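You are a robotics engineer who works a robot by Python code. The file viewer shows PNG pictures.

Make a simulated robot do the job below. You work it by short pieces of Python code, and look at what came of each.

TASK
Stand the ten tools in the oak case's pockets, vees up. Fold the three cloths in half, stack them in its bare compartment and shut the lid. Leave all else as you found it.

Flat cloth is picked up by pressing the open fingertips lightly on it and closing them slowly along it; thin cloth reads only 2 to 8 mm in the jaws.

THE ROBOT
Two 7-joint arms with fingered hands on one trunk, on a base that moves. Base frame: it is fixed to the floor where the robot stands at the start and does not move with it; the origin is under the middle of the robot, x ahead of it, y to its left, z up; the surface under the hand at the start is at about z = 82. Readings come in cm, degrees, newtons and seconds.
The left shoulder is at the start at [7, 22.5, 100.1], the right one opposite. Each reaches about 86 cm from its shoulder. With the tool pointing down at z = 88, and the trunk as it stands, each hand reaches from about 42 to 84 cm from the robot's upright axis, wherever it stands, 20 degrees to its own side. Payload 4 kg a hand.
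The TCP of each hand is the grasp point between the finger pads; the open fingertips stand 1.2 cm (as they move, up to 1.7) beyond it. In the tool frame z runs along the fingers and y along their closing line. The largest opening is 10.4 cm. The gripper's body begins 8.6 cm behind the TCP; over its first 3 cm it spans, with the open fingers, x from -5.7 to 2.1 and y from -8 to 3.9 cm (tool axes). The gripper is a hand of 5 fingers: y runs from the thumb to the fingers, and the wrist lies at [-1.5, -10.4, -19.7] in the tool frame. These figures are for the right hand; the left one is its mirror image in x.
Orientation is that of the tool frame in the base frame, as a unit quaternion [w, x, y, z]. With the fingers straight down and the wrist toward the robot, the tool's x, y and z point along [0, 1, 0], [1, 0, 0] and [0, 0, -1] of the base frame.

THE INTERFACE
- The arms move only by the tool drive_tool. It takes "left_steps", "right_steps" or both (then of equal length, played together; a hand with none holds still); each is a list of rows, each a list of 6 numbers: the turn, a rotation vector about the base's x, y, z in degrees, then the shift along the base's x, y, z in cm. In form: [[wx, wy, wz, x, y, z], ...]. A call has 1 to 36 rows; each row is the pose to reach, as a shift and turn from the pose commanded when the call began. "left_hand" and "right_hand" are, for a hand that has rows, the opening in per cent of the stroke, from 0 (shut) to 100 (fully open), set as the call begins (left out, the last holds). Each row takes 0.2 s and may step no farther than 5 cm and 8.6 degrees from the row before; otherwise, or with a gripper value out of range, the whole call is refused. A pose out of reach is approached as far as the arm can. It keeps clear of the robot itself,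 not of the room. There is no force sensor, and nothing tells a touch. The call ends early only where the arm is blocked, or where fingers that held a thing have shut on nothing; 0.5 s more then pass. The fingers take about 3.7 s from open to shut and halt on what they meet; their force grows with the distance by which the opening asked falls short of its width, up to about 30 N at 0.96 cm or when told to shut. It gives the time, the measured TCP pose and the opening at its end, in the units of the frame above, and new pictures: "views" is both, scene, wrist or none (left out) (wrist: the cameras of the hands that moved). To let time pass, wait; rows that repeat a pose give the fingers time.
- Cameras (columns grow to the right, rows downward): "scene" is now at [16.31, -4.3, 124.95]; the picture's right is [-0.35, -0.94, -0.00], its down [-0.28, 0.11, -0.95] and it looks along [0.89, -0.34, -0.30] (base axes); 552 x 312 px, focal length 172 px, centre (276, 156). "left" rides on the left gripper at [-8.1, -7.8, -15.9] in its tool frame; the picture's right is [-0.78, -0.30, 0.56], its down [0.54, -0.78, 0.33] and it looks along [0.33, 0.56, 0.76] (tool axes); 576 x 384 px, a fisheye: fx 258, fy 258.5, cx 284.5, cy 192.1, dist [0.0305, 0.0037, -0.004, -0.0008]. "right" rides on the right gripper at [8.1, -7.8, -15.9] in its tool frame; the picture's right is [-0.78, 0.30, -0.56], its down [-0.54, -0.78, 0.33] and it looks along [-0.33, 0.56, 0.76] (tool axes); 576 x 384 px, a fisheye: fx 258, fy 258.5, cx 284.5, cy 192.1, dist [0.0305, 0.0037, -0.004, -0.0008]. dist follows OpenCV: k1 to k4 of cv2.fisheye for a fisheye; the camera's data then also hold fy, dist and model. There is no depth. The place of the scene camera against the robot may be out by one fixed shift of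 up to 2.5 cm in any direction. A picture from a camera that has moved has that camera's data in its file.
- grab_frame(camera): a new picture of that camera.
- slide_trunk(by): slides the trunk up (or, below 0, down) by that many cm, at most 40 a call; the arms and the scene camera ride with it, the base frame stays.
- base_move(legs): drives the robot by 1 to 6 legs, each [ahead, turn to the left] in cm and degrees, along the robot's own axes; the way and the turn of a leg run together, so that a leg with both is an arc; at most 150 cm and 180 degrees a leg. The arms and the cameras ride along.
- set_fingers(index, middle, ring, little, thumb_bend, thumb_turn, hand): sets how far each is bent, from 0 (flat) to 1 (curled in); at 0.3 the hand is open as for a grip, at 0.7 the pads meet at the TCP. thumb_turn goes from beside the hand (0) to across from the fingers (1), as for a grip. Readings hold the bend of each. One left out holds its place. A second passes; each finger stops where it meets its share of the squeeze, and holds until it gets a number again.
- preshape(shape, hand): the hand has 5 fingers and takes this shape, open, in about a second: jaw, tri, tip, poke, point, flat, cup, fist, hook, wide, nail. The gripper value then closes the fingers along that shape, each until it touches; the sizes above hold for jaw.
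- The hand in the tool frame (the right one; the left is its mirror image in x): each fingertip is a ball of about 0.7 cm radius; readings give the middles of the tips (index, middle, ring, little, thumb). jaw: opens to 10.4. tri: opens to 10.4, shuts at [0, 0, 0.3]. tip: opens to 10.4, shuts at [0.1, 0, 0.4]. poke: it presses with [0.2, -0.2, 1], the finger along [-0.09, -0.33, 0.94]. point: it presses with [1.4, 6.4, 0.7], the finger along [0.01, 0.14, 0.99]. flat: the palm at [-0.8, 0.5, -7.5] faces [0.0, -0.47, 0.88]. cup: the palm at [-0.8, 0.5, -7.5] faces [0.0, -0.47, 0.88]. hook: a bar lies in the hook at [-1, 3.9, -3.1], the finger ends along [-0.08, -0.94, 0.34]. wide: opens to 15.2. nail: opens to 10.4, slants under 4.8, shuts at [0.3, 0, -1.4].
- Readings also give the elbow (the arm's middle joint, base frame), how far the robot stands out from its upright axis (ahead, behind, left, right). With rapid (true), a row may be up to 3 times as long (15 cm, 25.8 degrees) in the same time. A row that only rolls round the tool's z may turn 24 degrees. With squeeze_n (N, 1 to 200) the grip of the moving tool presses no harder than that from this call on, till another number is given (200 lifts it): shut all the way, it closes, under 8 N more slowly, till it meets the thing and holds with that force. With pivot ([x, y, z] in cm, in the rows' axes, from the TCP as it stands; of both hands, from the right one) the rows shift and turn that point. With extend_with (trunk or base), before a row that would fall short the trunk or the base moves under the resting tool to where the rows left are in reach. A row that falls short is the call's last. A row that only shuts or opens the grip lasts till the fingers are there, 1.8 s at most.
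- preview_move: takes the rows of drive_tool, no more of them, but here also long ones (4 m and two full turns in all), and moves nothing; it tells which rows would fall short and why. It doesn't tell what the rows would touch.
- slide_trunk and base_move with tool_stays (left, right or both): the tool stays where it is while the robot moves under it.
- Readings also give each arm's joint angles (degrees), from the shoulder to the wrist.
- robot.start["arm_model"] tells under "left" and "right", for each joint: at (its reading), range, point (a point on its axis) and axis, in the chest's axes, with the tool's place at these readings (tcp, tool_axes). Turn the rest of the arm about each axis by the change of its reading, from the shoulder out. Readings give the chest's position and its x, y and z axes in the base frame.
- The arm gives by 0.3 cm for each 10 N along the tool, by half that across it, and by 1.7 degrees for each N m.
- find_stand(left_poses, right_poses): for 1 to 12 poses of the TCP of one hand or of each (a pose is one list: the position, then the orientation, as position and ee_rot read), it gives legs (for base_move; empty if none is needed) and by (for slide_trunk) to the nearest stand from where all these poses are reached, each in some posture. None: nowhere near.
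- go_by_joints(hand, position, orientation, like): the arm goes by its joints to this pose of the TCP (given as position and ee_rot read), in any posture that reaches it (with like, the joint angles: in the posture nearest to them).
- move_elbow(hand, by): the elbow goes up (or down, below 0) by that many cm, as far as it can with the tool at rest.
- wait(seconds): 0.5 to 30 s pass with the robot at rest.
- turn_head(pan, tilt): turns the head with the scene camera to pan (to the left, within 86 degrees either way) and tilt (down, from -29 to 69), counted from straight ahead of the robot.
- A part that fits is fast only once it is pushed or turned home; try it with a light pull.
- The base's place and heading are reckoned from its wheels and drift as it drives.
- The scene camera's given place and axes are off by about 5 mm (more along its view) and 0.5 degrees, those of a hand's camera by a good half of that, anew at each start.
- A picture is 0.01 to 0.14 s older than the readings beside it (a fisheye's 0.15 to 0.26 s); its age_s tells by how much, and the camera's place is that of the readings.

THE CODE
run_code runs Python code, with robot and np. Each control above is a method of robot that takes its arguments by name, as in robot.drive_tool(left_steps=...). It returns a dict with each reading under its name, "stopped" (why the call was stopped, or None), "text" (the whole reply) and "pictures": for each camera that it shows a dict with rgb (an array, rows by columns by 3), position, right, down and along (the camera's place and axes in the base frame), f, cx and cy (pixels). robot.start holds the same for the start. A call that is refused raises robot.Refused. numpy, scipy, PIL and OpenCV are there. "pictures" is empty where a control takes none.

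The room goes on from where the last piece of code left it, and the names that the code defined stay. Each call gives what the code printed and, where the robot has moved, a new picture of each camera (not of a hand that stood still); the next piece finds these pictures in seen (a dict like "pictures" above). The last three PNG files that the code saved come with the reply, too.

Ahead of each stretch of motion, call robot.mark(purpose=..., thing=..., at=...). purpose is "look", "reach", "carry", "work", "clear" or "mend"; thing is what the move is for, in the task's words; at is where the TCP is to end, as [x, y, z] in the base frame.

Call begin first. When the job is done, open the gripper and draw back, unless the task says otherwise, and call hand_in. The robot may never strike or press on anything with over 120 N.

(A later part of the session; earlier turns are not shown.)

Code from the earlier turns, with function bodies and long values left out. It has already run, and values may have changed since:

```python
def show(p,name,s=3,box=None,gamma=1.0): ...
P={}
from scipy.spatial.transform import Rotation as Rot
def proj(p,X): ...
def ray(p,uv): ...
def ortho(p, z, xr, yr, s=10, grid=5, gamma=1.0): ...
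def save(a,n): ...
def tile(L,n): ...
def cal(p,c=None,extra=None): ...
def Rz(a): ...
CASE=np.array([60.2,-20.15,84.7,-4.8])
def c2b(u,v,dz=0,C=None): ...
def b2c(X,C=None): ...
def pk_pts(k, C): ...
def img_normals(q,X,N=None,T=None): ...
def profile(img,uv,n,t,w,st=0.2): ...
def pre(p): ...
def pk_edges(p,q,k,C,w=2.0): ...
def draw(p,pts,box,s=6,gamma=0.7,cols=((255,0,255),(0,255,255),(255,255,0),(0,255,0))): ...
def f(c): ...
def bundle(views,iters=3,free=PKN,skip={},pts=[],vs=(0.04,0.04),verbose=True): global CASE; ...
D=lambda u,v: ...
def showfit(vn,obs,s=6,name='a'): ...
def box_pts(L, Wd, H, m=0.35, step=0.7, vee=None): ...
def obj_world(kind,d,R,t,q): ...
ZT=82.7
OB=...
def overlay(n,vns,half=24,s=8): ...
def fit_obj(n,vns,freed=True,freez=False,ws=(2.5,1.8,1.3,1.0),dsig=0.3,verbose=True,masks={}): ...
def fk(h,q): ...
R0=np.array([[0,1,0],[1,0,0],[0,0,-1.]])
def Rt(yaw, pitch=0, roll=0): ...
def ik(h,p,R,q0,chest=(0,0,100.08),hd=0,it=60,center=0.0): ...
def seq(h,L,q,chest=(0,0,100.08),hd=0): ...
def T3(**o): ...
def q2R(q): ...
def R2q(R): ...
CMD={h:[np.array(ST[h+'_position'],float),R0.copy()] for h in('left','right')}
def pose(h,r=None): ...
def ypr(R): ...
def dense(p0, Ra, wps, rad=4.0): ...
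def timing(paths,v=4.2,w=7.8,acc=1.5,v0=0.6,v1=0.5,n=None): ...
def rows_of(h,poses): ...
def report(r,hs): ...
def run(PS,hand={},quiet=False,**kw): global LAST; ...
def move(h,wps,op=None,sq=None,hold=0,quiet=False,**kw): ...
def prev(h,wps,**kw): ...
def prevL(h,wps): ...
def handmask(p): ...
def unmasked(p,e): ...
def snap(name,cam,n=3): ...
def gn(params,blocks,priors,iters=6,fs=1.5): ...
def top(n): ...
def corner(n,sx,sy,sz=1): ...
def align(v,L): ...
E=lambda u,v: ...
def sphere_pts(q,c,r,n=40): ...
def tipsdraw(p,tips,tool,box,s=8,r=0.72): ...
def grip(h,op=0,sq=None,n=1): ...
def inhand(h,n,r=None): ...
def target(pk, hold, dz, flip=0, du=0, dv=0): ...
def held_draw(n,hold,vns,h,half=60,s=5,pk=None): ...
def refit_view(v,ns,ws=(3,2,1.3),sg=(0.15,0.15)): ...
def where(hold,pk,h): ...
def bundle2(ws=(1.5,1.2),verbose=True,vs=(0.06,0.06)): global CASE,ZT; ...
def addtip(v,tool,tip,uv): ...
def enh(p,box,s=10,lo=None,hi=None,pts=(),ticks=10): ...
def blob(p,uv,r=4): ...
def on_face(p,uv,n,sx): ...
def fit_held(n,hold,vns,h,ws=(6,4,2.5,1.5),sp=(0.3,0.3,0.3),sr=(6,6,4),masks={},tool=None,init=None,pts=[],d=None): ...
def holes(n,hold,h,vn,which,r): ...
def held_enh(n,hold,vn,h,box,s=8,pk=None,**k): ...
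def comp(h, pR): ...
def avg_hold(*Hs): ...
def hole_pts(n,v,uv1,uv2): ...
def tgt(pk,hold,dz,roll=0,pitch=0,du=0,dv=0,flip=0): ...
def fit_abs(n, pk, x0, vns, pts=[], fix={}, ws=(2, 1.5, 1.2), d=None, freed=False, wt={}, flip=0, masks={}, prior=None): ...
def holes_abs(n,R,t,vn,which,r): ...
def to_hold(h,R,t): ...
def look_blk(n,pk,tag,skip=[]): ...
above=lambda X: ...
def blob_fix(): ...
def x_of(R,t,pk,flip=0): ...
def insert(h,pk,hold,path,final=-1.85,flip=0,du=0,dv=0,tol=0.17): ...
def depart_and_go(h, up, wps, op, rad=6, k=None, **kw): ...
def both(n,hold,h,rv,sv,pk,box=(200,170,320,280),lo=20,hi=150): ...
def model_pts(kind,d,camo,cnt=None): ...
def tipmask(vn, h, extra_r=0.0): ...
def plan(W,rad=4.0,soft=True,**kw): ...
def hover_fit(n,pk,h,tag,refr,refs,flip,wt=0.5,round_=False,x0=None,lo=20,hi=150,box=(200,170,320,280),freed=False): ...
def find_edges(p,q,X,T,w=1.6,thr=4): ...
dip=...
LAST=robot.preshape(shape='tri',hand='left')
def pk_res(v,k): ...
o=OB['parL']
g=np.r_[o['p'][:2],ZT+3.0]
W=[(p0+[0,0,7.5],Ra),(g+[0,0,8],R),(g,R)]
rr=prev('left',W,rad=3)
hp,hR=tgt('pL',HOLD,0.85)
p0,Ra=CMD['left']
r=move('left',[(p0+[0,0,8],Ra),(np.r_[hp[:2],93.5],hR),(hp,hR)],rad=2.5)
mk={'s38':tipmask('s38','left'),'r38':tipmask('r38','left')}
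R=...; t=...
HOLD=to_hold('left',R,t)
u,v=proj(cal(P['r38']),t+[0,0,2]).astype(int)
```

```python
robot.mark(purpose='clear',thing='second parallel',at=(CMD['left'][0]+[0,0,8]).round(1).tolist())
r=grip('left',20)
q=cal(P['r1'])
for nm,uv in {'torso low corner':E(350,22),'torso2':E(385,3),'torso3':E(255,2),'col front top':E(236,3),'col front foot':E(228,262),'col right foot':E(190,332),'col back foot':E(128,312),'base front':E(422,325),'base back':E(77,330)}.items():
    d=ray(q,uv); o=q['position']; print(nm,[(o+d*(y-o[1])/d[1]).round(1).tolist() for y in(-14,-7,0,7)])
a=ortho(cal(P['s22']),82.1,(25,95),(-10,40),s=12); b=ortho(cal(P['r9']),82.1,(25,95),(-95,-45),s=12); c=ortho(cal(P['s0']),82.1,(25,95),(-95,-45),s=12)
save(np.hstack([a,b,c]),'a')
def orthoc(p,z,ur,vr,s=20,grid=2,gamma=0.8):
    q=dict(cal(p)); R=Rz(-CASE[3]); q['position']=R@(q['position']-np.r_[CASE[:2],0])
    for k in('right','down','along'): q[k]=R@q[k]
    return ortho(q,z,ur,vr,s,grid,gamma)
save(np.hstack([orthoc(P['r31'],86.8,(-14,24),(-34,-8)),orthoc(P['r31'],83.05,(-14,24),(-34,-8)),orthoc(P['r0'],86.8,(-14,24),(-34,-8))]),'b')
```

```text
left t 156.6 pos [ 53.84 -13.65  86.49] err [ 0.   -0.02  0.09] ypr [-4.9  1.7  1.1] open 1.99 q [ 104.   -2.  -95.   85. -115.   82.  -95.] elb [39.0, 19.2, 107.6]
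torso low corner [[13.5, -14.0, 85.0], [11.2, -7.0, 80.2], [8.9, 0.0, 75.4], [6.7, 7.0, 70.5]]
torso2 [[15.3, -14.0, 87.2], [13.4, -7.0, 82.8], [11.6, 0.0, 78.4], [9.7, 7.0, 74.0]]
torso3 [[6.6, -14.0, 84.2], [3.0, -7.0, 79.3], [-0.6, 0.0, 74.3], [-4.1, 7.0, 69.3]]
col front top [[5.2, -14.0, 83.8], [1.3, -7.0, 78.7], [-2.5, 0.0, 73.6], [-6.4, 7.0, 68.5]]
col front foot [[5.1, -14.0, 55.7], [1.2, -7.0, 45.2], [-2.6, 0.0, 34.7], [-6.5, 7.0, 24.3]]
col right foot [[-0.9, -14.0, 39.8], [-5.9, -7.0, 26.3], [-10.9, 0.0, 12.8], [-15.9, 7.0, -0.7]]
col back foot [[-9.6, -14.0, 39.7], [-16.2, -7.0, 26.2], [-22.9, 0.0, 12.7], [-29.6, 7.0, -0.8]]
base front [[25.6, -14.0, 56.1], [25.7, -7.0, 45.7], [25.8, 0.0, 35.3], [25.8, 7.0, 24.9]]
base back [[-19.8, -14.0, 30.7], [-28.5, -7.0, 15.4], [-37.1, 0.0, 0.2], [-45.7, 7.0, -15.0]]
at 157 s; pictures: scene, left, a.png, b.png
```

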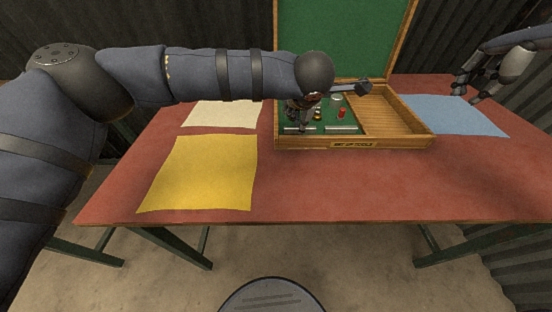

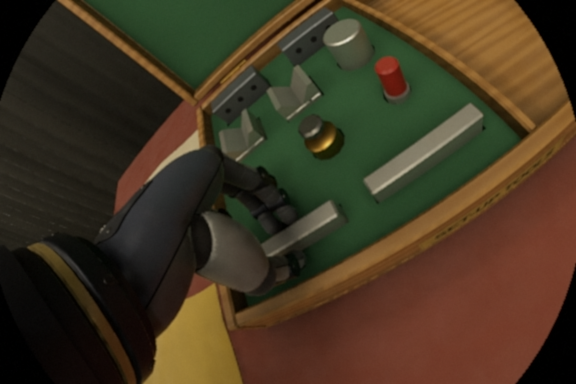

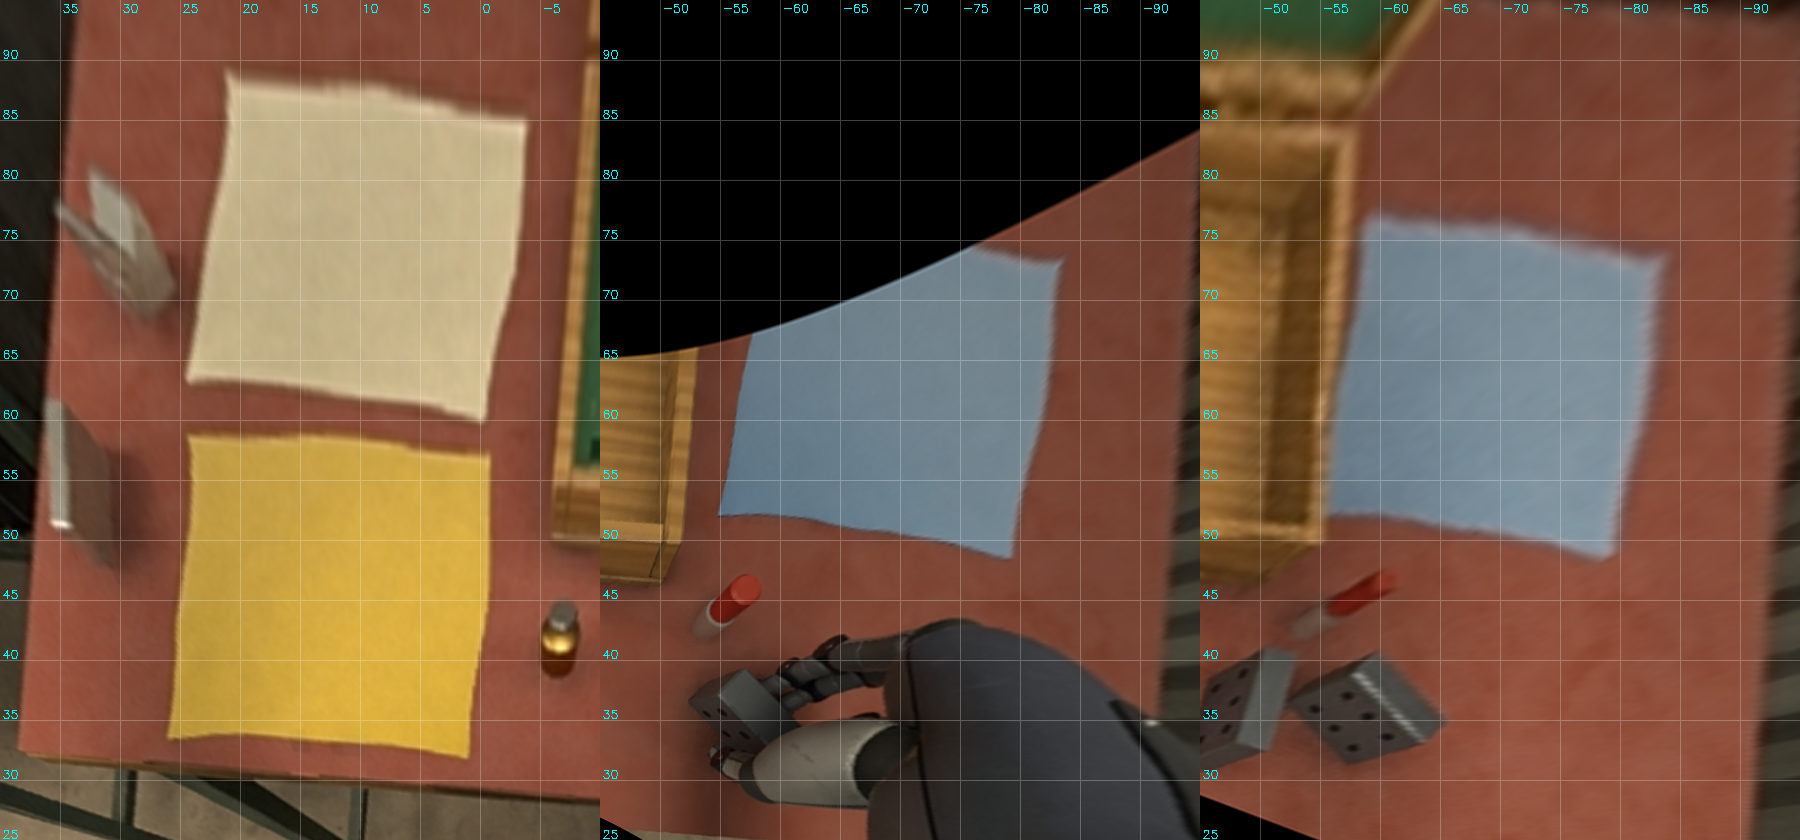

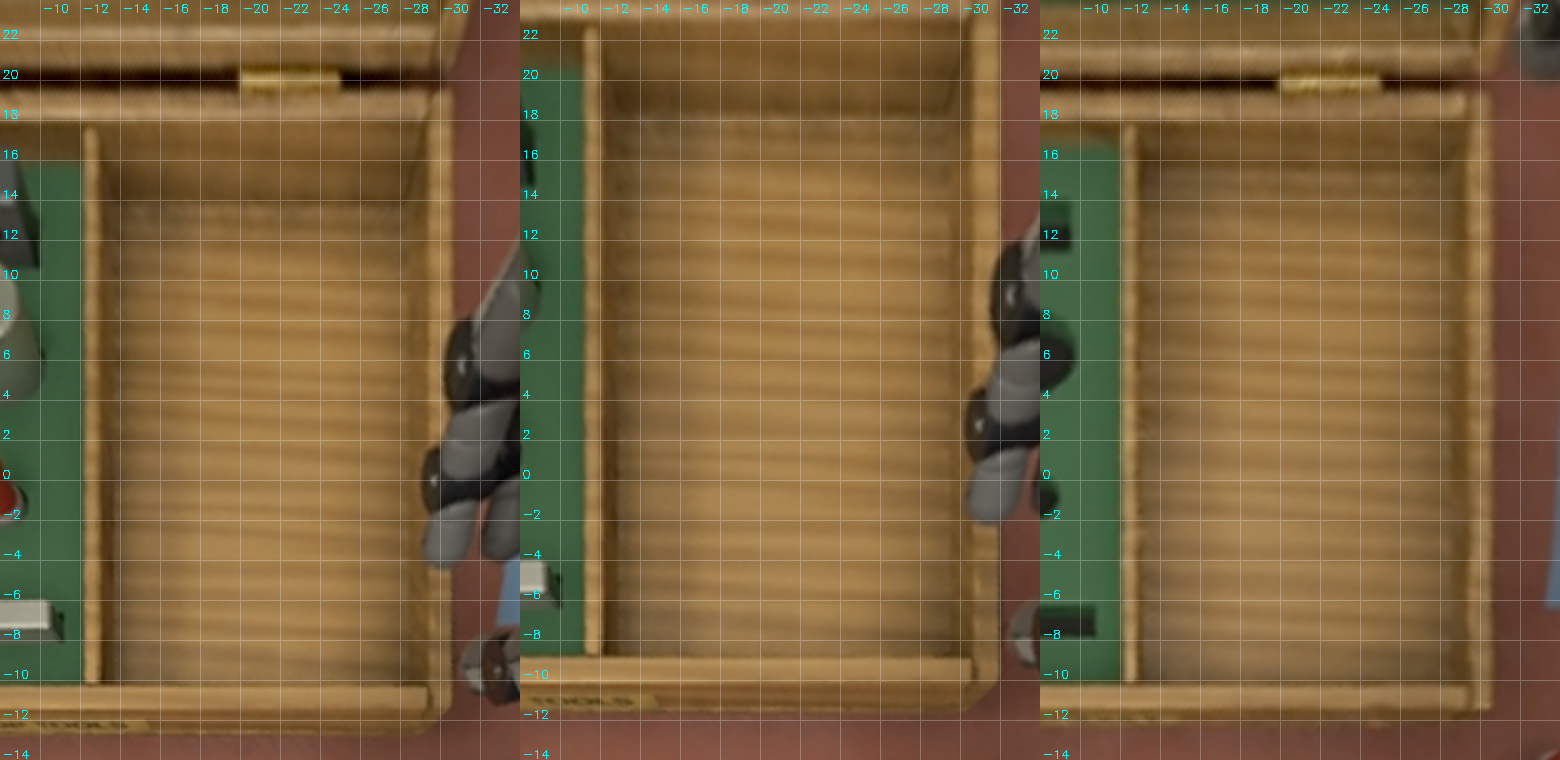

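```python
def pair(c,f,hs=9.5,toe=20,pitch=0):
    c=np.array(c,float); d=Rz(f)@np.array([0,1,0.]); T=Rz(f)@Rot.from_euler('y',-pitch,degrees=True).as_matrix()@Rz(-f)
    return {'left':(c+hs*d,T@Rt(f-toe)),'right':(c-hs*d,T@Rt(f+toe))}
def sim(steps,q,base,cz=112):
    # steps: (name, pair poses, base pose); joints carried along
    cur={}
    for h in q:
        x,R,_,_=fk(h,q[h]); cur[h]=(x,R)
    for n,pp,b in steps:
        out=n.ljust(10)
        for h in('left','right'):
            B=Rz(b[2]); p=B.T@(pp[h][0]-[b[0],b[1],cz]); R=B.T@pp[h][1]; x0,Ra=cur[h]; rv=Rot.from_matrix(R@Ra.T).as_rotvec()
            for s in np.linspace(.125,1,8): qq,e,el=ik(h,x0+s*(p-x0),Rot.from_rotvec(s*rv).as_matrix()@Ra,q[h],(0,0,0),0,it=8 if s<1 else 30); q[h]=qq
            cur[h]=(p,R); out+=f' | {h[0]} {qq.round(0).astype(int).tolist()} e{e:.0f} el{(B@el+[b[0],b[1],cz]).round(0).astype(int).tolist()}'
        print(out)
def cpt(u,v,z): return np.r_[c2b(u,v)[:2],z]
FL=CASE[3]-90
ql=np.array(LAST['left_joint angles']); qr=np.array(robot.preview_move(right_steps=[[0]*6]).get('right_joint angles',LAST['right_joint angles']))
qf=ql.copy(); qf[4]+=180; qf[5]*=-1; qf[6]+=180
for B2 in[(14,0,-50),(14,-8,-60)]:
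  for q0 in(ql,qf):
    print(B2)
    sim([('Ypick',pair((45.9,12.4,83.3),-2),(0,0,0)),('Ylift',pair((48,8,103),-10),(0,0,0)),('over',pair(cpt(3.95,-36,102),FL),B2),('wall',pair(cpt(3.95,-30,96),FL),B2),('lay',pair(cpt(3.95,-16,86),FL,pitch=10),B2),
     ('Cpick',pair((74.8,10.4,83.3),-8),(B2[0],B2[1],5))],{'left':q0.copy(),'right':qr.copy()},None)
```

```text
(14, 0, -50)
Ypick      | l [83, 69, -101, 128, -132, 51, -128] e0 el[21, 53, 110] | r [83, 21, -100, 117, 41, -77, 87] e0 el[38, -32, 108]
Ylift      | l [105, 59, -87, 119, -95, 68, -146] e0 el[25, 50, 117] | r [113, 27, -93, 119, 74, -82, 85] e0 el[35, -36, 124]
over       | l [96, -3, -66, 4, -80, 75, -171] e37 el[54, -18, 116] | r [107, 15, -100, 73, 71, -85, 83] e0 el[16, -48, 121]
wall       | l [92, 1, -63, 4, -83, 74, -171] e39 el[56, -17, 114] | r [103, 13, -102, 82, 67, -86, 96] e0 el[18, -48, 119]
lay        | l [63, 35, -48, 62, -88, 67, -171] e33 el[66, 1, 100] | r [96, -6, -110, 89, 58, -96, 121] e0 el[26, -41, 115]
Cpick      | l [89, 39, -104, 86, -103, 40, -158] e0 el[44, 45, 111] | r [83, 26, -96, 96, 47, -67, 74] e0 el[54, -32, 108]
(14, 0, -50)
Ypick      | l [78, 69, -95, 128, 48, -53, 50] e0 el[20, 53, 109] | r [83, 21, -100, 117, 41, -77, 87] e0 el[38, -32, 108]
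Ylift      | l [98, 58, -78, 119, 83, -72, 33] e0 el[26, 50, 115] | r [113, 27, -93, 119, 74, -82, 85] e0 el[35, -36, 124]
over       | l [95, 2, -71, 15, 101, -74, -53] e6 el[56, -17, 115] | r [107, 15, -100, 73, 71, -85, 83] e0 el[16, -48, 121]
wall       | l [90, 5, -68, 15, 100, -75, -58] e2 el[58, -16, 113] | r [103, 13, -102, 82, 67, -86, 96] e0 el[18, -48, 119]
lay        | l [64, 40, -57, 69, 98, -61, -51] e0 el[67, 4, 101] | r [96, -6, -110, 89, 58, -96, 121] e0 el[26, -41, 115]
Cpick      | l [65, 38, -67, 86, 62, -58, 12] e0 el[42, 44, 101] | r [83, 26, -96, 96, 47, -67, 74] e0 el[54, -32, 108]
(14, -8, -60)
Ypick      | l [83, 69, -101, 128, -132, 51, -128] e0 el[21, 53, 110] | r [83, 21, -100, 117, 41, -77, 87] e0 el[38, -32, 108]
Ylift      | l [105, 59, -87, 119, -95, 68, -146] e0 el[25, 50, 117] | r [113, 27, -93, 119, 74, -82, 85] e0 el[35, -36, 124]
over       | l [92, 25, -62, 33, -86, 82, -171] e30 el[63, -23, 114] | r [110, -2, -100, 72, 75, -85, 89] e0 el[16, -51, 123]
wall       | l [78, 40, -55, 60, -89, 79, -171] e25 el[67, -15, 108] | r [105, -6, -101, 79, 71, -87, 101] e0 el[19, -50, 120]
lay        | l [33, 58, -21, 88, -86, 69, -171] e30 el[67, 1, 98] | r [88, -22, -103, 80, 52, -103, 118] e3 el[25, -44, 111]
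Cpick      | l [84, 47, -97, 83, -95, 42, -171] e2 el[41, 40, 109] | r [82, 13, -95, 86, 47, -70, 76] e0 el[56, -32, 107]
(14, -8, -60)
Ypick      | l [78, 69, -95, 128, 48, -53, 50] e0 el[20, 53, 109] | r [83, 21, -100, 117, 41, -77, 87] e0 el[38, -32, 108]
Ylift      | l [98, 58, -78, 119, 83, -72, 33] e0 el[26, 50, 115] | r [113, 27, -93, 119, 74, -82, 85] e0 el[35, -36, 124]
over       | l [92, 31, -71, 44, 101, -78, -42] e0 el[65, -21, 114] | r [110, -2, -100, 72, 75, -85, 89] e0 el[16, -51, 123]
wall       | l [82, 44, -67, 65, 99, -73, -38] e0 el[68, -13, 109] | r [105, -6, -101, 79, 71, -87, 101] e0 el[19, -50, 120]
lay        | l [50, 72, -55, 92, 111, -51, -52] e0 el[69, 4, 106] | r [88, -22, -103, 80, 52, -103, 118] e3 el[25, -44, 111]
Cpick      | l [64, 45, -65, 83, 71, -56, 0] e0 el[39, 39, 102] | r [82, 13, -95, 86, 47, -70, 76] e0 el[56, -32, 107]
at 157 s; pictures: scene
```

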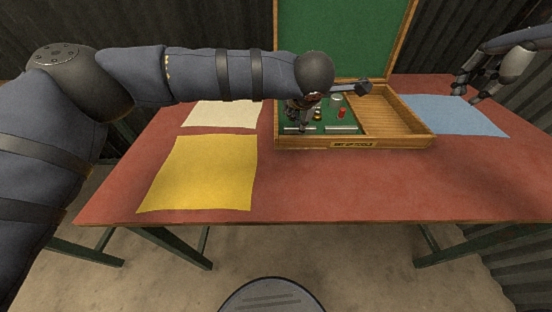

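```python
def opp(c,a,hs=9.5,lean=0):
    # fold line through c at azimuth a; left hand at the far end, right hand at the near end; lean>0: hands' tops toward the left
    c=np.array(c,float); d=Rz(a)@np.array([1,0,0.]); T=Rot.from_rotvec(-np.radians(lean)*d).as_matrix()
    return {'left':(c+hs*d,T@Rt(a-90)),'right':(c-hs*d,T@Rt(a+90))}
qr=np.array([142,87,-107,105,90,-88,18.]); A=CASE[3]
for B2 in[(17,-12,-35),(17,-16,-35)]:
    print(B2)
    sim([('Ypick',opp((45.9,12.4,83.3),-2),(0,0,0)),('Ylift',opp((46,8,102),5),(0,0,0)),('over',opp(cpt(3.95,-37,101),A),B2),('wall',opp(cpt(3.95,-30,94),A),B2),('lay',opp(cpt(3.95,-16,86),A,lean=10),B2),
     ('Cpick',opp((74.8,10.4,83.3),-8),(B2[0],B2[1],-10)),('Clift',opp((66,5,102),-8),(B2[0],B2[1],-10))],{'left':qf.copy(),'right':qr.copy()},None)
B3=(16,-42,-35)
sim([('Bpick',opp((62.7,-68.7,83.3),-8),B3),('over',opp(cpt(3.95,-37,101),A),B3),('lay',opp(cpt(3.95,-16,86),A,lean=10),B3)],{'left':qf.copy(),'right':qr.copy()},None)
pp=opp((45.9,12.4,100),-2)['left']; q1=qf.copy()
for yw in np.linspace(-5,-92,10): q1,e,el=ik('left',pp[0],Rt(yw),q1,(0,0,112),it=15)
print(q1.round(0),e)
for s in np.linspace(0,1,9):
    x,R,pts,_=fk('left',ql+s*(q1-ql)); print((x+[0,0,112]).round(0),(pts[5]+[0,0,112]).round(0),(x+R@[-8.1,-7.8,-15.9]+[0,0,112]).round(0))
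```

```text
(17, -12, -35)
Ypick      | l [73, 39, -79, 82, 107, -66, -57] e0 el[33, 42, 104] | r [81, 14, -97, 109, 72, -48, 11] e0 el[39, -29, 107]
Ylift      | l [88, 35, -70, 84, 108, -79, -35] e0 el[35, 40, 112] | r [93, 22, -75, 113, 101, -67, -3] e0 el[38, -33, 114]
over       | l [94, -6, -73, 27, 94, -68, -29] e0 el[59, -21, 115] | r [92, 37, -78, 72, 125, -98, -78] e0 el[22, -65, 114]
wall       | l [84, 14, -74, 60, 87, -64, -17] e0 el[66, -11, 109] | r [84, 36, -77, 85, 119, -87, -71] e0 el[22, -65, 109]
lay        | l [64, 42, -67, 91, 86, -50, -21] e0 el[67, 6, 102] | r [79, 23, -85, 98, 100, -74, -48] e0 el[29, -61, 106]
Cpick      | l [71, 39, -63, 44, 106, -87, -88] e0 el[56, 24, 104] | r [74, -22, -86, 53, 85, -54, -21] e0 el[51, -26, 104]
Clift      | l [87, 52, -68, 80, 116, -90, -56] e0 el[54, 30, 112] | r [97, -8, -80, 87, 94, -63, 5] e0 el[53, -35, 116]
(17, -16, -35)
Ypick      | l [73, 39, -79, 82, 107, -66, -57] e0 el[33, 42, 104] | r [81, 14, -97, 109, 72, -48, 11] e0 el[39, -29, 107]
Ylift      | l [88, 35, -70, 84, 108, -79, -35] e0 el[35, 40, 112] | r [93, 22, -75, 113, 101, -67, -3] e0 el[38, -33, 114]
over       | l [92, 6, -74, 48, 92, -68, -19] e0 el[64, -19, 114] | r [91, 37, -75, 79, 124, -95, -72] e0 el[22, -69, 113]
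wall       | l [83, 21, -74, 71, 87, -64, -14] e0 el[67, -11, 108] | r [82, 35, -76, 90, 117, -84, -65] e0 el[23, -69, 109]
lay        | l [63, 49, -66, 96, 89, -49, -22] e0 el[66, 6, 102] | r [79, 18, -85, 99, 98, -73, -43] e0 el[31, -63, 106]
Cpick      | l [72, 40, -63, 39, 107, -90, -93] e0 el[56, 20, 105] | r [75, -22, -87, 44, 87, -53, -23] e11 el[51, -30, 104]
Clift      | l [88, 56, -69, 78, 118, -92, -61] e0 el[52, 27, 112] | r [100, -14, -82, 80, 96, -60, 4] e0 el[52, -35, 118]
Bpick      | l [76, 33, -84, 77, 94, -52, -25] e0 el[67, -30, 105] | r [76, 26, -87, 92, 109, -66, -59] e0 el[26, -92, 105]
over       | l [88, 53, -72, 101, 100, -70, -13] e0 el[67, -19, 112] | r [88, 15, -72, 100, 112, -77, -35] e0 el[31, -89, 112]
lay        | l [57, 91, -73, 108, 129, -46, -65] e0 el[55, -1, 112] | r [79, -20, -90, 84, 88, -66, -18] e0 el[41, -71, 106]
[ 87.  38. -72.  82. 113. -81. -47.] 0.0007344819575113075
[ 54. -14.  98.] [ 43. -12. 118.] [ 45. -21. 114.]
[ 47. -20. 100.] [ 46.  -8. 119.] [ 47. -19. 119.]
[ 45. -24. 110.] [ 48.  -5. 119.] [ 53. -13. 123.]
[ 51. -23. 121.] [ 51.  -1. 120.] [ 60.  -6. 123.]
[ 63. -15. 127.] [ 53.   4. 120.] [ 63.   3. 119.]
[ 73.  -4. 122.] [ 55.   8. 120.] [ 62.   9. 113.]
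[ 75.   5. 111.] [ 56.  13. 120.] [ 57.  13. 110.]
[ 68.  10. 102.] [ 57.  18. 120.] [ 51.  16. 111.]
[ 55.  12. 100.] [ 57.  22. 120.] [ 48.  20. 116.]
at 157 s; pictures: none, as the robot has not moved
```

```python
def sync(r):
    global LAST
    LAST=r
    for h in('left','right'): CMD[h]=list(pose(h,r))
robot.mark(purpose='clear',thing='second parallel',at=[53.8,-13.6,98.5])
r=robot.slide_trunk(by=12); sync(r); report(r,['left','right']); print(r['chest position'])
robot.mark(purpose='reach',thing='yellow cloth',at=[55.4,12.1,83.3])
try:
    r=robot.go_by_joints(hand='left',position=[54,12.1,97],orientation=R2q(Rt(-92)),like=[84,40,-74,84,110,-76,-48]); sync(r); report(r,['left','right'])
except robot.Refused as e: print('refused',e)
```

```text
left t 158.6 pos [ 53.84 -13.66  98.33] err [0. 0. 0.] ypr [-4.9  1.5  1.1] open 1.99 q [ 103.   -2.  -95.   85. -115.   82.  -95.] elb [39.1, 19.2, 119.5]
right t 158.6 pos [ 45.03 -46.05 111.9 ] err [0. 0. 0.] ypr [0.2 0.1 0.1] open 1.97 q [ 146.   87. -111.  105.   90.  -87.   18.] elb [9.6, -55.4, 114.7]
[0.06, -0.06, 112.16]
left t 164.9 pos [53.99 12.08 96.95] err [0. 0. 0.] ypr [-91.9   0.1  -0.1] open 1.99 q [ 86.  41. -75.  87. 113. -76. -47.] elb [33.1, 42.7, 110.2]
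right t 164.9 pos [ 45.   -46.02 111.99] err [0. 0. 0.] ypr [0.2 0.1 0.1] open 1.97 q [ 151.   86. -116.  105.   91.  -87.   18.] elb [9.7, -55.3, 114.7]
at 165 s; pictures: scene, right, left
```

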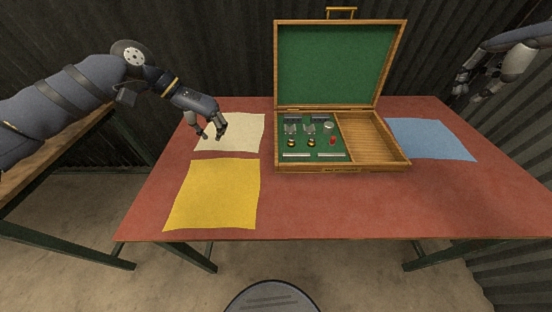

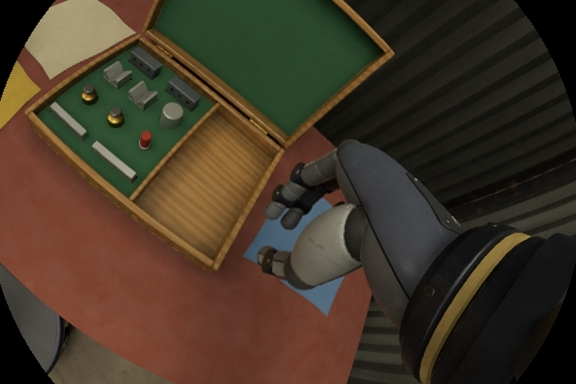

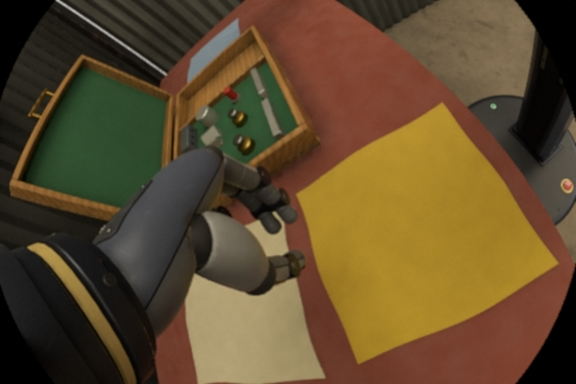

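```python
snap('l40','left',3); snap('s40','scene',4); snap('r40','right',4)
P['s40']['extra']=np.zeros(6)
SLOT={'b1':'bL','b2':'bR','cyl':'cyl','vR':'vR','vL':'vL','red':'red','j2':'jR','j1':'jL','parR':'pR','parL':'pL'}
OB['cyl']['d']=[3.95,5.47]
for n,k in SLOT.items():
    print(n,end=' '); rnd=OB[n]['kind'] not in('box','vee')
    fit_abs(n,k,[0,0,-1.8,0,0,0],['r40','s40'],ws=(2,1.5,1.2),masks={'r40':above,'s40':above},fix={5:0} if rnd else {},prior=[.1,.1,.5,2,2,2])
save(np.hstack([ortho(cal(P['l40']),82.15,(28,64),(-6,32),s=20,grid=2),ortho(cal(P['s40']),82.15,(28,64),(-6,32),s=20,grid=2)]),'a')
```

```text
b1 u,v,dz [ 0.27 -0.12 -2.01] r,p,y [ 1.  -2.1  0.4] d [2.49 7.5  4.91] cost 17.2 []
b2 u,v,dz [ 0.09 -0.05 -1.98] r,p,y [-0.5 -0.  -0.5] d [2.49 7.5  4.91] cost 21.3 []
cyl u,v,dz [-0.   -0.06 -1.84] r,p,y [ 0.7 -0.6  0. ] d [3.95 5.47] cost 4.6 []
vR u,v,dz [ 0.03 -0.01 -1.86] r,p,y [ 0.4 -1.7  0.5] d [4.   4.4  4.06 0.63] cost 14.8 []
vL u,v,dz [ 0.05 -0.05 -1.85] r,p,y [ 0.6 -1.2  0.2] d [4.   4.4  4.06 0.63] cost 10.9 []
red u,v,dz [-0.04 -0.13 -1.69] r,p,y [ 0.1 -2.2  0. ] d [2.2  5.43 1.8  2.8 ] cost 5.3 []
j2 u,v,dz [ 0.05 -0.12 -2.08] r,p,y [ 0.5 -1.9  0. ] d [2.97 5.15 2.   3.2 ] cost 9.9 []
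j1 u,v,dz [ 0.02 -0.05 -2.09] r,p,y [ 0.5 -1.6  0. ] d [2.97 5.15 2.   3.2 ] cost 7.0 []
parR u,v,dz [-0.  -0.1 -1.9] r,p,y [-1.1 -1.2  0.4] d [1.4  9.4  3.67] cost 15.4 []
parL u,v,dz [ 0.08 -0.14 -2.01] r,p,y [ 0.3 -0.5  0.8] d [1.4  9.4  3.67] cost 12.6 []
at 165 s; pictures: a.png
```

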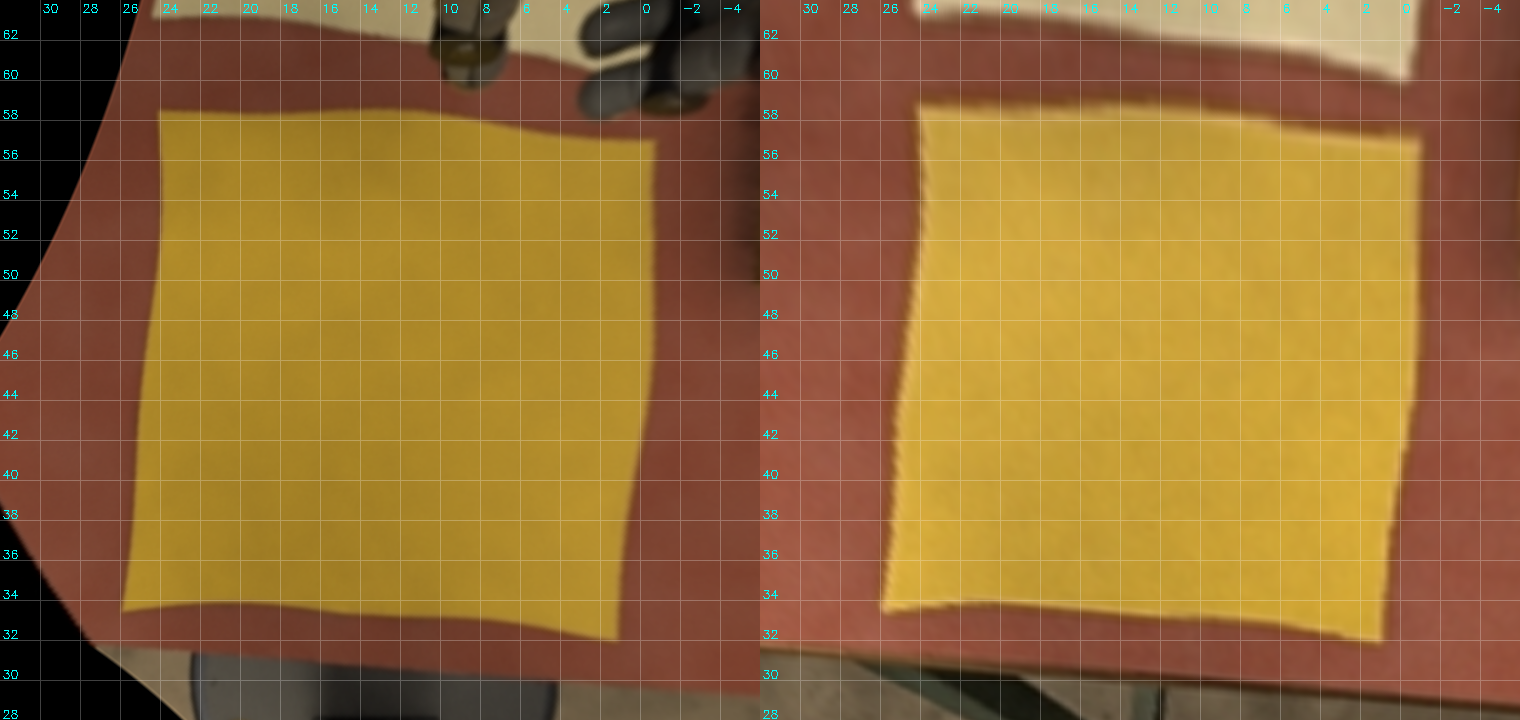

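```python
def move2(WL,WR,op=None,sq=None,quiet=False,**kw):
    PS=plan({'left':WL,'right':WR},**kw)
    return run(PS,{} if op is None else {'left':op,'right':op},quiet=quiet,**({'squeeze_n':sq} if sq else {}))
def prev2(WL,WR,**kw):
    PS=plan({'left':WL,'right':WR},**kw); N=len(PS['left']); idx=range(N) if N<=36 else np.linspace(0,N-1,36).astype(int)
    r=robot.preview_move(**{h+'_steps':rows_of(h,[PS[h][i] for i in idx]) for h in PS}); print(N,r['text'].split('fingertips at')[0][:600]); return 'every row is in reach' in r
def movep(L,**kw): return move2([p['left'] for p in L],[p['right'] for p in L],**kw)
def prevp(L,**kw): return prev2([p['left'] for p in L],[p['right'] for p in L],**kw)
cY=np.array([45.9,12.45,0]); aY=-5
up=lambda c,z:np.r_[c[:2],z]
L=[opp(up(cY,92),aY),opp(up(cY,83.2),aY)]
robot.mark(purpose='reach',thing='yellow cloth',at=L[-1]['right'][0].round(1).tolist())
if prevp(L):
    r=movep(L,op=45); print(r['left_fingertips'],r['right_fingertips'])
```

```text
22 every row is in reach
left 
left t 169.8 pos [55.38 11.65 83.32] err [0.02 0.03 0.12] ypr [-94.9   0.1   0.1] open 4.66 q [ 73.  38. -79.  80. 108. -67. -60.] elb [33.3, 41.0, 104.5]
right t 169.8 pos [36.39 13.32 83.28] err [-0.05  0.04  0.08] ypr [84.7  0.2 -0.1] open 4.63 q [ 100.    7. -116.  110.   72.  -28.   29.] elb [39.6, -24.9, 116.9]
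[[-0.92, 3.02, 0.41], [0.91, 3.0, 0.4], [2.51, -0.73, -5.42], [3.62, -0.85, -6.12], [-0.08, -3.08, 0.25]] [[0.94, 2.99, 0.43], [-0.78, 3.03, 0.4], [-2.5, -0.69, -5.5], [-3.6, -0.8, -6.22], [0.0, -3.14, 0.29]]
at 170 s; pictures: scene, right, left
```

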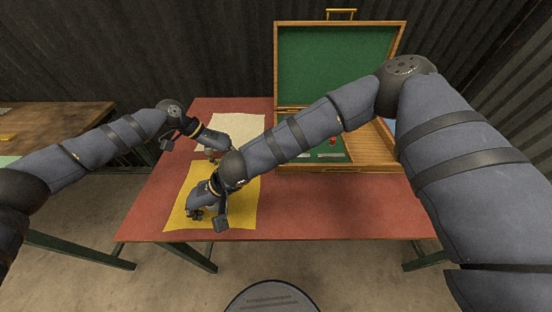

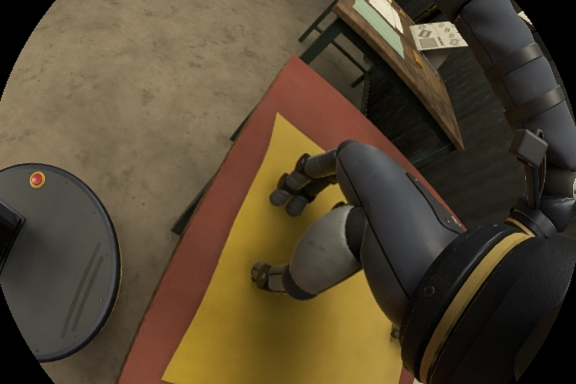

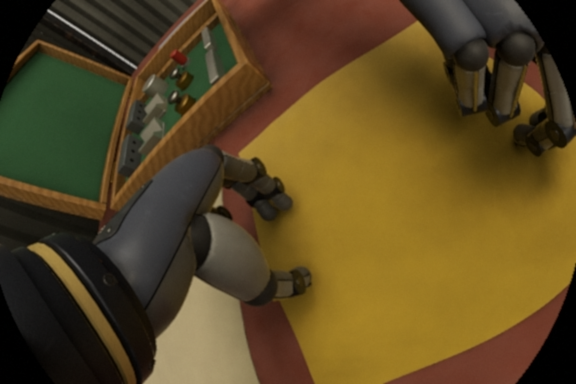

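```python
PS={}
for h,y in(('left',aY-90),('right',aY+90)):
    p=CMD[h][0]; PS[h]=[(p-[0,0,0.07],Rt(y,1.0))]*9
r=run(PS,{'left':0,'right':0},squeeze_n=20); print(r['left_fingertips'],r['right_fingertips'])
```

```text
left t 172.6 pos [55.36 11.56 83.27] err [-0.   -0.06  0.14] ypr [-94.9   1.    0. ] open 0.0 q [ 73.  38. -79.  80. 109. -67. -61.] elb [33.2, 41.1, 104.3]
right t 172.6 pos [36.39 13.31 83.16] err [-0.05  0.03  0.03] ypr [85.   0.8 -0.1] open 0.0 q [ 100.    8. -116.  110.   71.  -28.   29.] elb [39.6, -25.2, 116.6]
STOPPED: stopped in row 9 (left hand): the held thing left the tool; the commanded pose is now the measured one
time: 172.6
left_position: [55.36, 11.56, 83.27]
left_ee_rot: [0.009, 0.999, -0.043, 0.0]
left_opening: 0.0
left_shape: tri
left_bend: [0.7, 0.72, 0.96, 0.97, 0.68, 1.0]
left_fingertips: [[-0.97, 0.13, 0.42], [0.9, -0.08, 0.25], [2.45, -0.82, -5.62], [3.6, -0.99, -6.16], [-0.05, -0.85, 0.22]]
left_joint angles: [72.7, 37.7, -78.8, 80.1, 109.0, -66.9, -60.9]
left_elbow: [33.2, 41.1, 104.3]
right_position: [36.39, 13.31, 83.16]
right_ee_rot: [0.001, 0.044, 0.999, 0.007]
right_opening: 0.0
right_shape: tri
right_bend: [0.71, 0.75, 0.98, 0.99, 0.64, 1.0]
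right_fingertips: [[0.75, -0.05, 0.33], [-1
Traceback (most recent call last):
  File "code73", line 5, in <module>
    r=run(PS,{'left':0,'right':0},squeeze_n=20); print(r['left_fingertips'],r['right_fingertips'])
  File "code11", line 71, in run
    raise RuntimeError('stopped: '+str(r['stopped']))
RuntimeError: stopped: stopped in row 9 (left hand): the held thing left the tool; the commanded pose is now the measured one
at 173 s; pictures: scene, right, left
```

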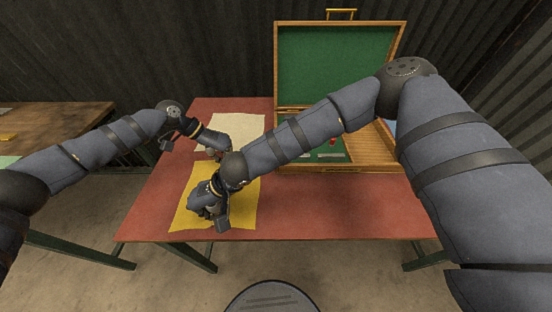

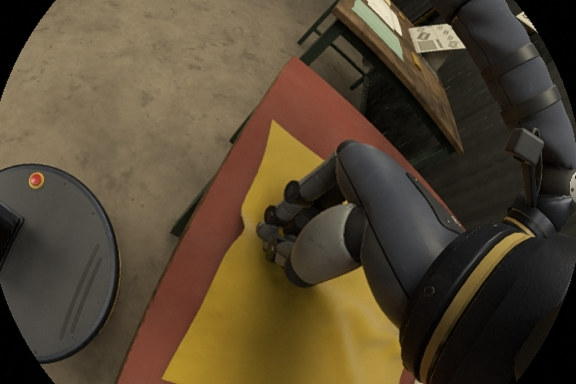

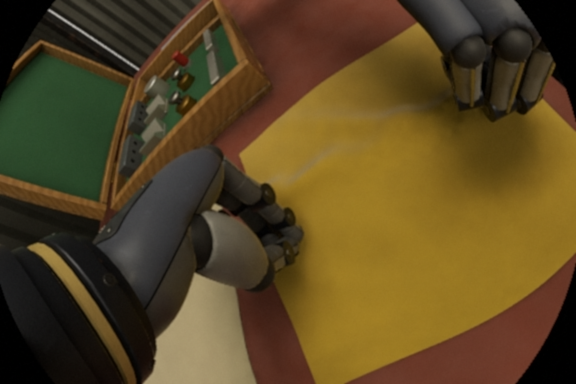

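```python
print(LAST['text'][500:1400])
snap('l41','left',4); snap('r41','right',4); snap('s41','scene',3)
save(np.hstack([enh(P['l41'],(220,150,370,320),6,lo=5,hi=170),enh(P['r41'],(200,150,350,320),6,lo=5,hi=170)]),'a')
save(np.hstack([ortho(cal(P[v]),82.15,(28,64),(-6,32),s=15,grid=2) for v in('l41','r41','s41')]),'b')
```

```text
ape: tri
right_bend: [0.71, 0.75, 0.98, 0.99, 0.64, 1.0]
right_fingertips: [[0.75, -0.05, 0.33], [-1.04, -0.88, -0.01], [-2.55, -0.66, -5.98], [-3.64, -0.68, -6.63], [0.06, -0.77, 0.01]]
right_joint angles: [99.5, 7.8, -116.4, 109.9, 70.9, -27.8, 29.4]
right_elbow: [39.6, -25.2, 116.6]
left joints allow a turn about the tool's z of: [120.0, -210.0]
right joints allow a turn about the tool's z of: [140.0, 0.0]
trunk travel left (down, up): [-61.6, 32.4]
robot x, y, heading: [-0.07, 0.16, -0.3]
stands out: [63.0, 27.0, 48.0, 32.0]
chest position: [0.02, 0.01, 112.09]
chest axes: [[1.0, 0.0, -0.0001], [0.0, 1.0, -0.0002], [0.0001, 0.0002, 1.0]]
head pan, tilt: [-5.0, 48.0]
stopped in row 9 (left hand): the held thing left the tool; the commanded pose is now the measured one
at 176 s; pictures: a.png, b.png
```

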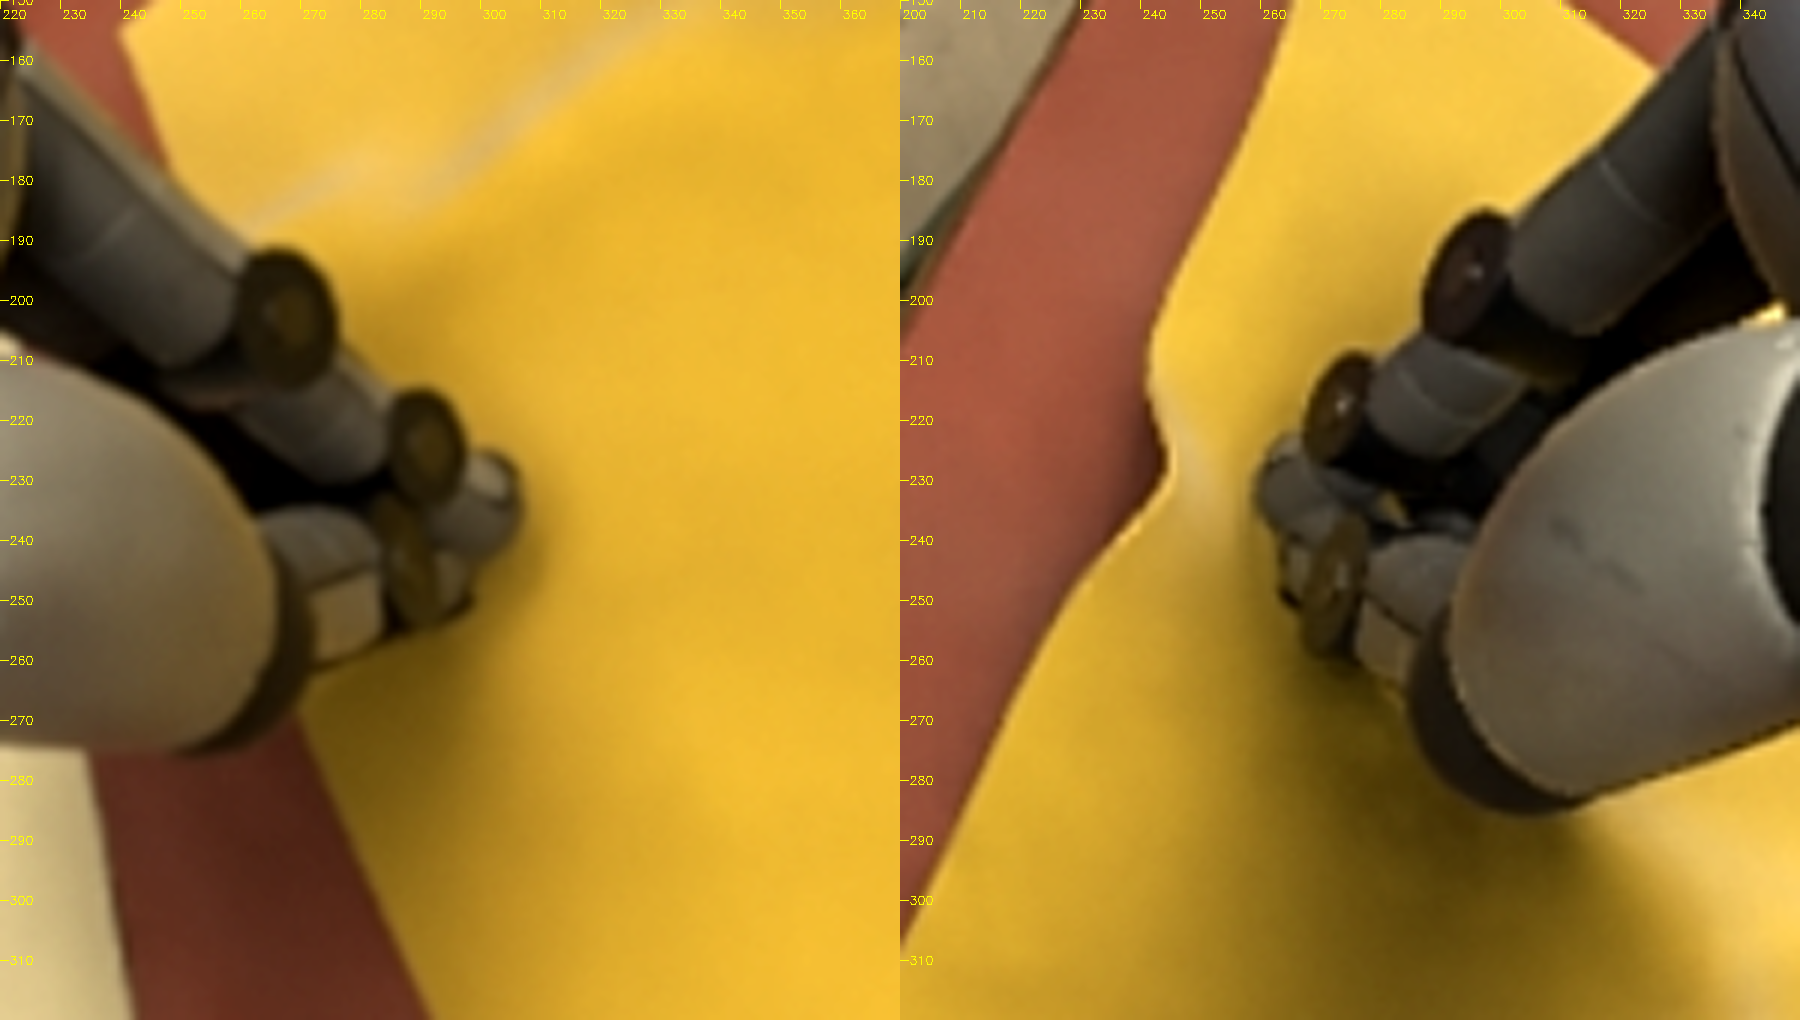

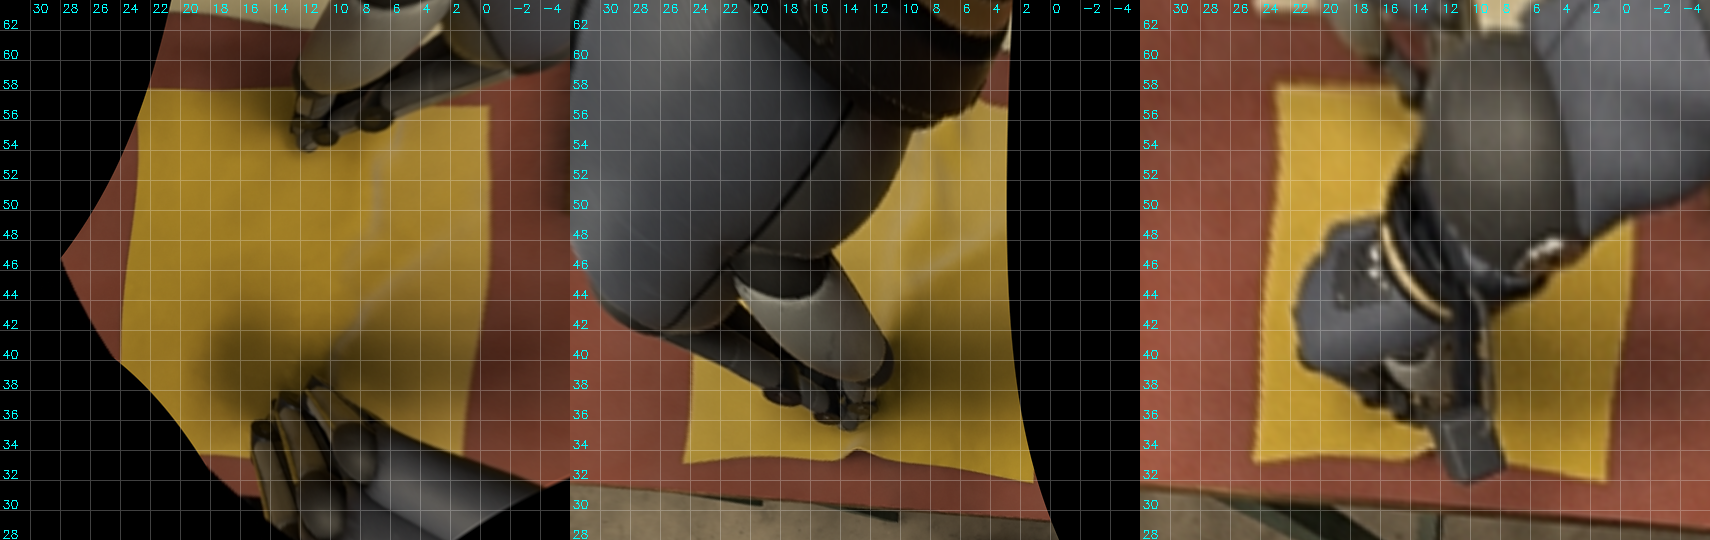

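```python
robot.mark(purpose='mend',thing='yellow cloth',at=[36.4,13.0,83.1])
PS={h:[(CMD[h][0]+[0,0,dz],Rt(y)) for dz in(0.6,1.4,1.8)] for h,y in(('left',aY-90),('right',aY+90))}
r=run(PS,{'left':12,'right':12})
LAST=robot.preshape(shape='jaw',hand='left'); LAST=robot.preshape(shape='jaw',hand='right')
print(LAST['left_fingertips'],LAST['right_fingertips'],LAST['left_opening'])
snap('l42','left',2); snap('r42','right',2); snap('s42','scene',2)
save(np.hstack([ortho(cal(P[v]),82.15,(28,64),(-6,32),s=15,grid=2) for v in('l42','r42','s42')]),'b')
```

```text
left t 177.4 pos [55.33 11.7  85.07] err [-0.03  0.14  0.  ] ypr [-94.9  -0.1   0.1] open 1.33 q [ 75.  38. -78.  81. 109. -69. -59.] elb [33.3, 41.3, 105.2]
right t 177.4 pos [36.39 13.33 84.94] err [ 0.    0.02 -0.02] ypr [85.   0.1 -0.1] open 1.27 q [ 102.    8. -115.  110.   76.  -29.   27.] elb [39.4, -25.1, 118.2]
[[-0.63, 5.8, 0.33], [1.15, 5.97, 0.52], [2.77, 5.86, 0.05], [4.29, 5.76, -1.92], [0.01, -5.88, 0.26]] [[0.61, 5.86, 0.37], [-1.12, 5.76, 0.45], [-2.78, 5.45, 0.03], [-4.33, 4.87, -1.48], [0.02, -5.82, 0.12]] 9.85
at 179 s; pictures: scene, right, left, b.png
```

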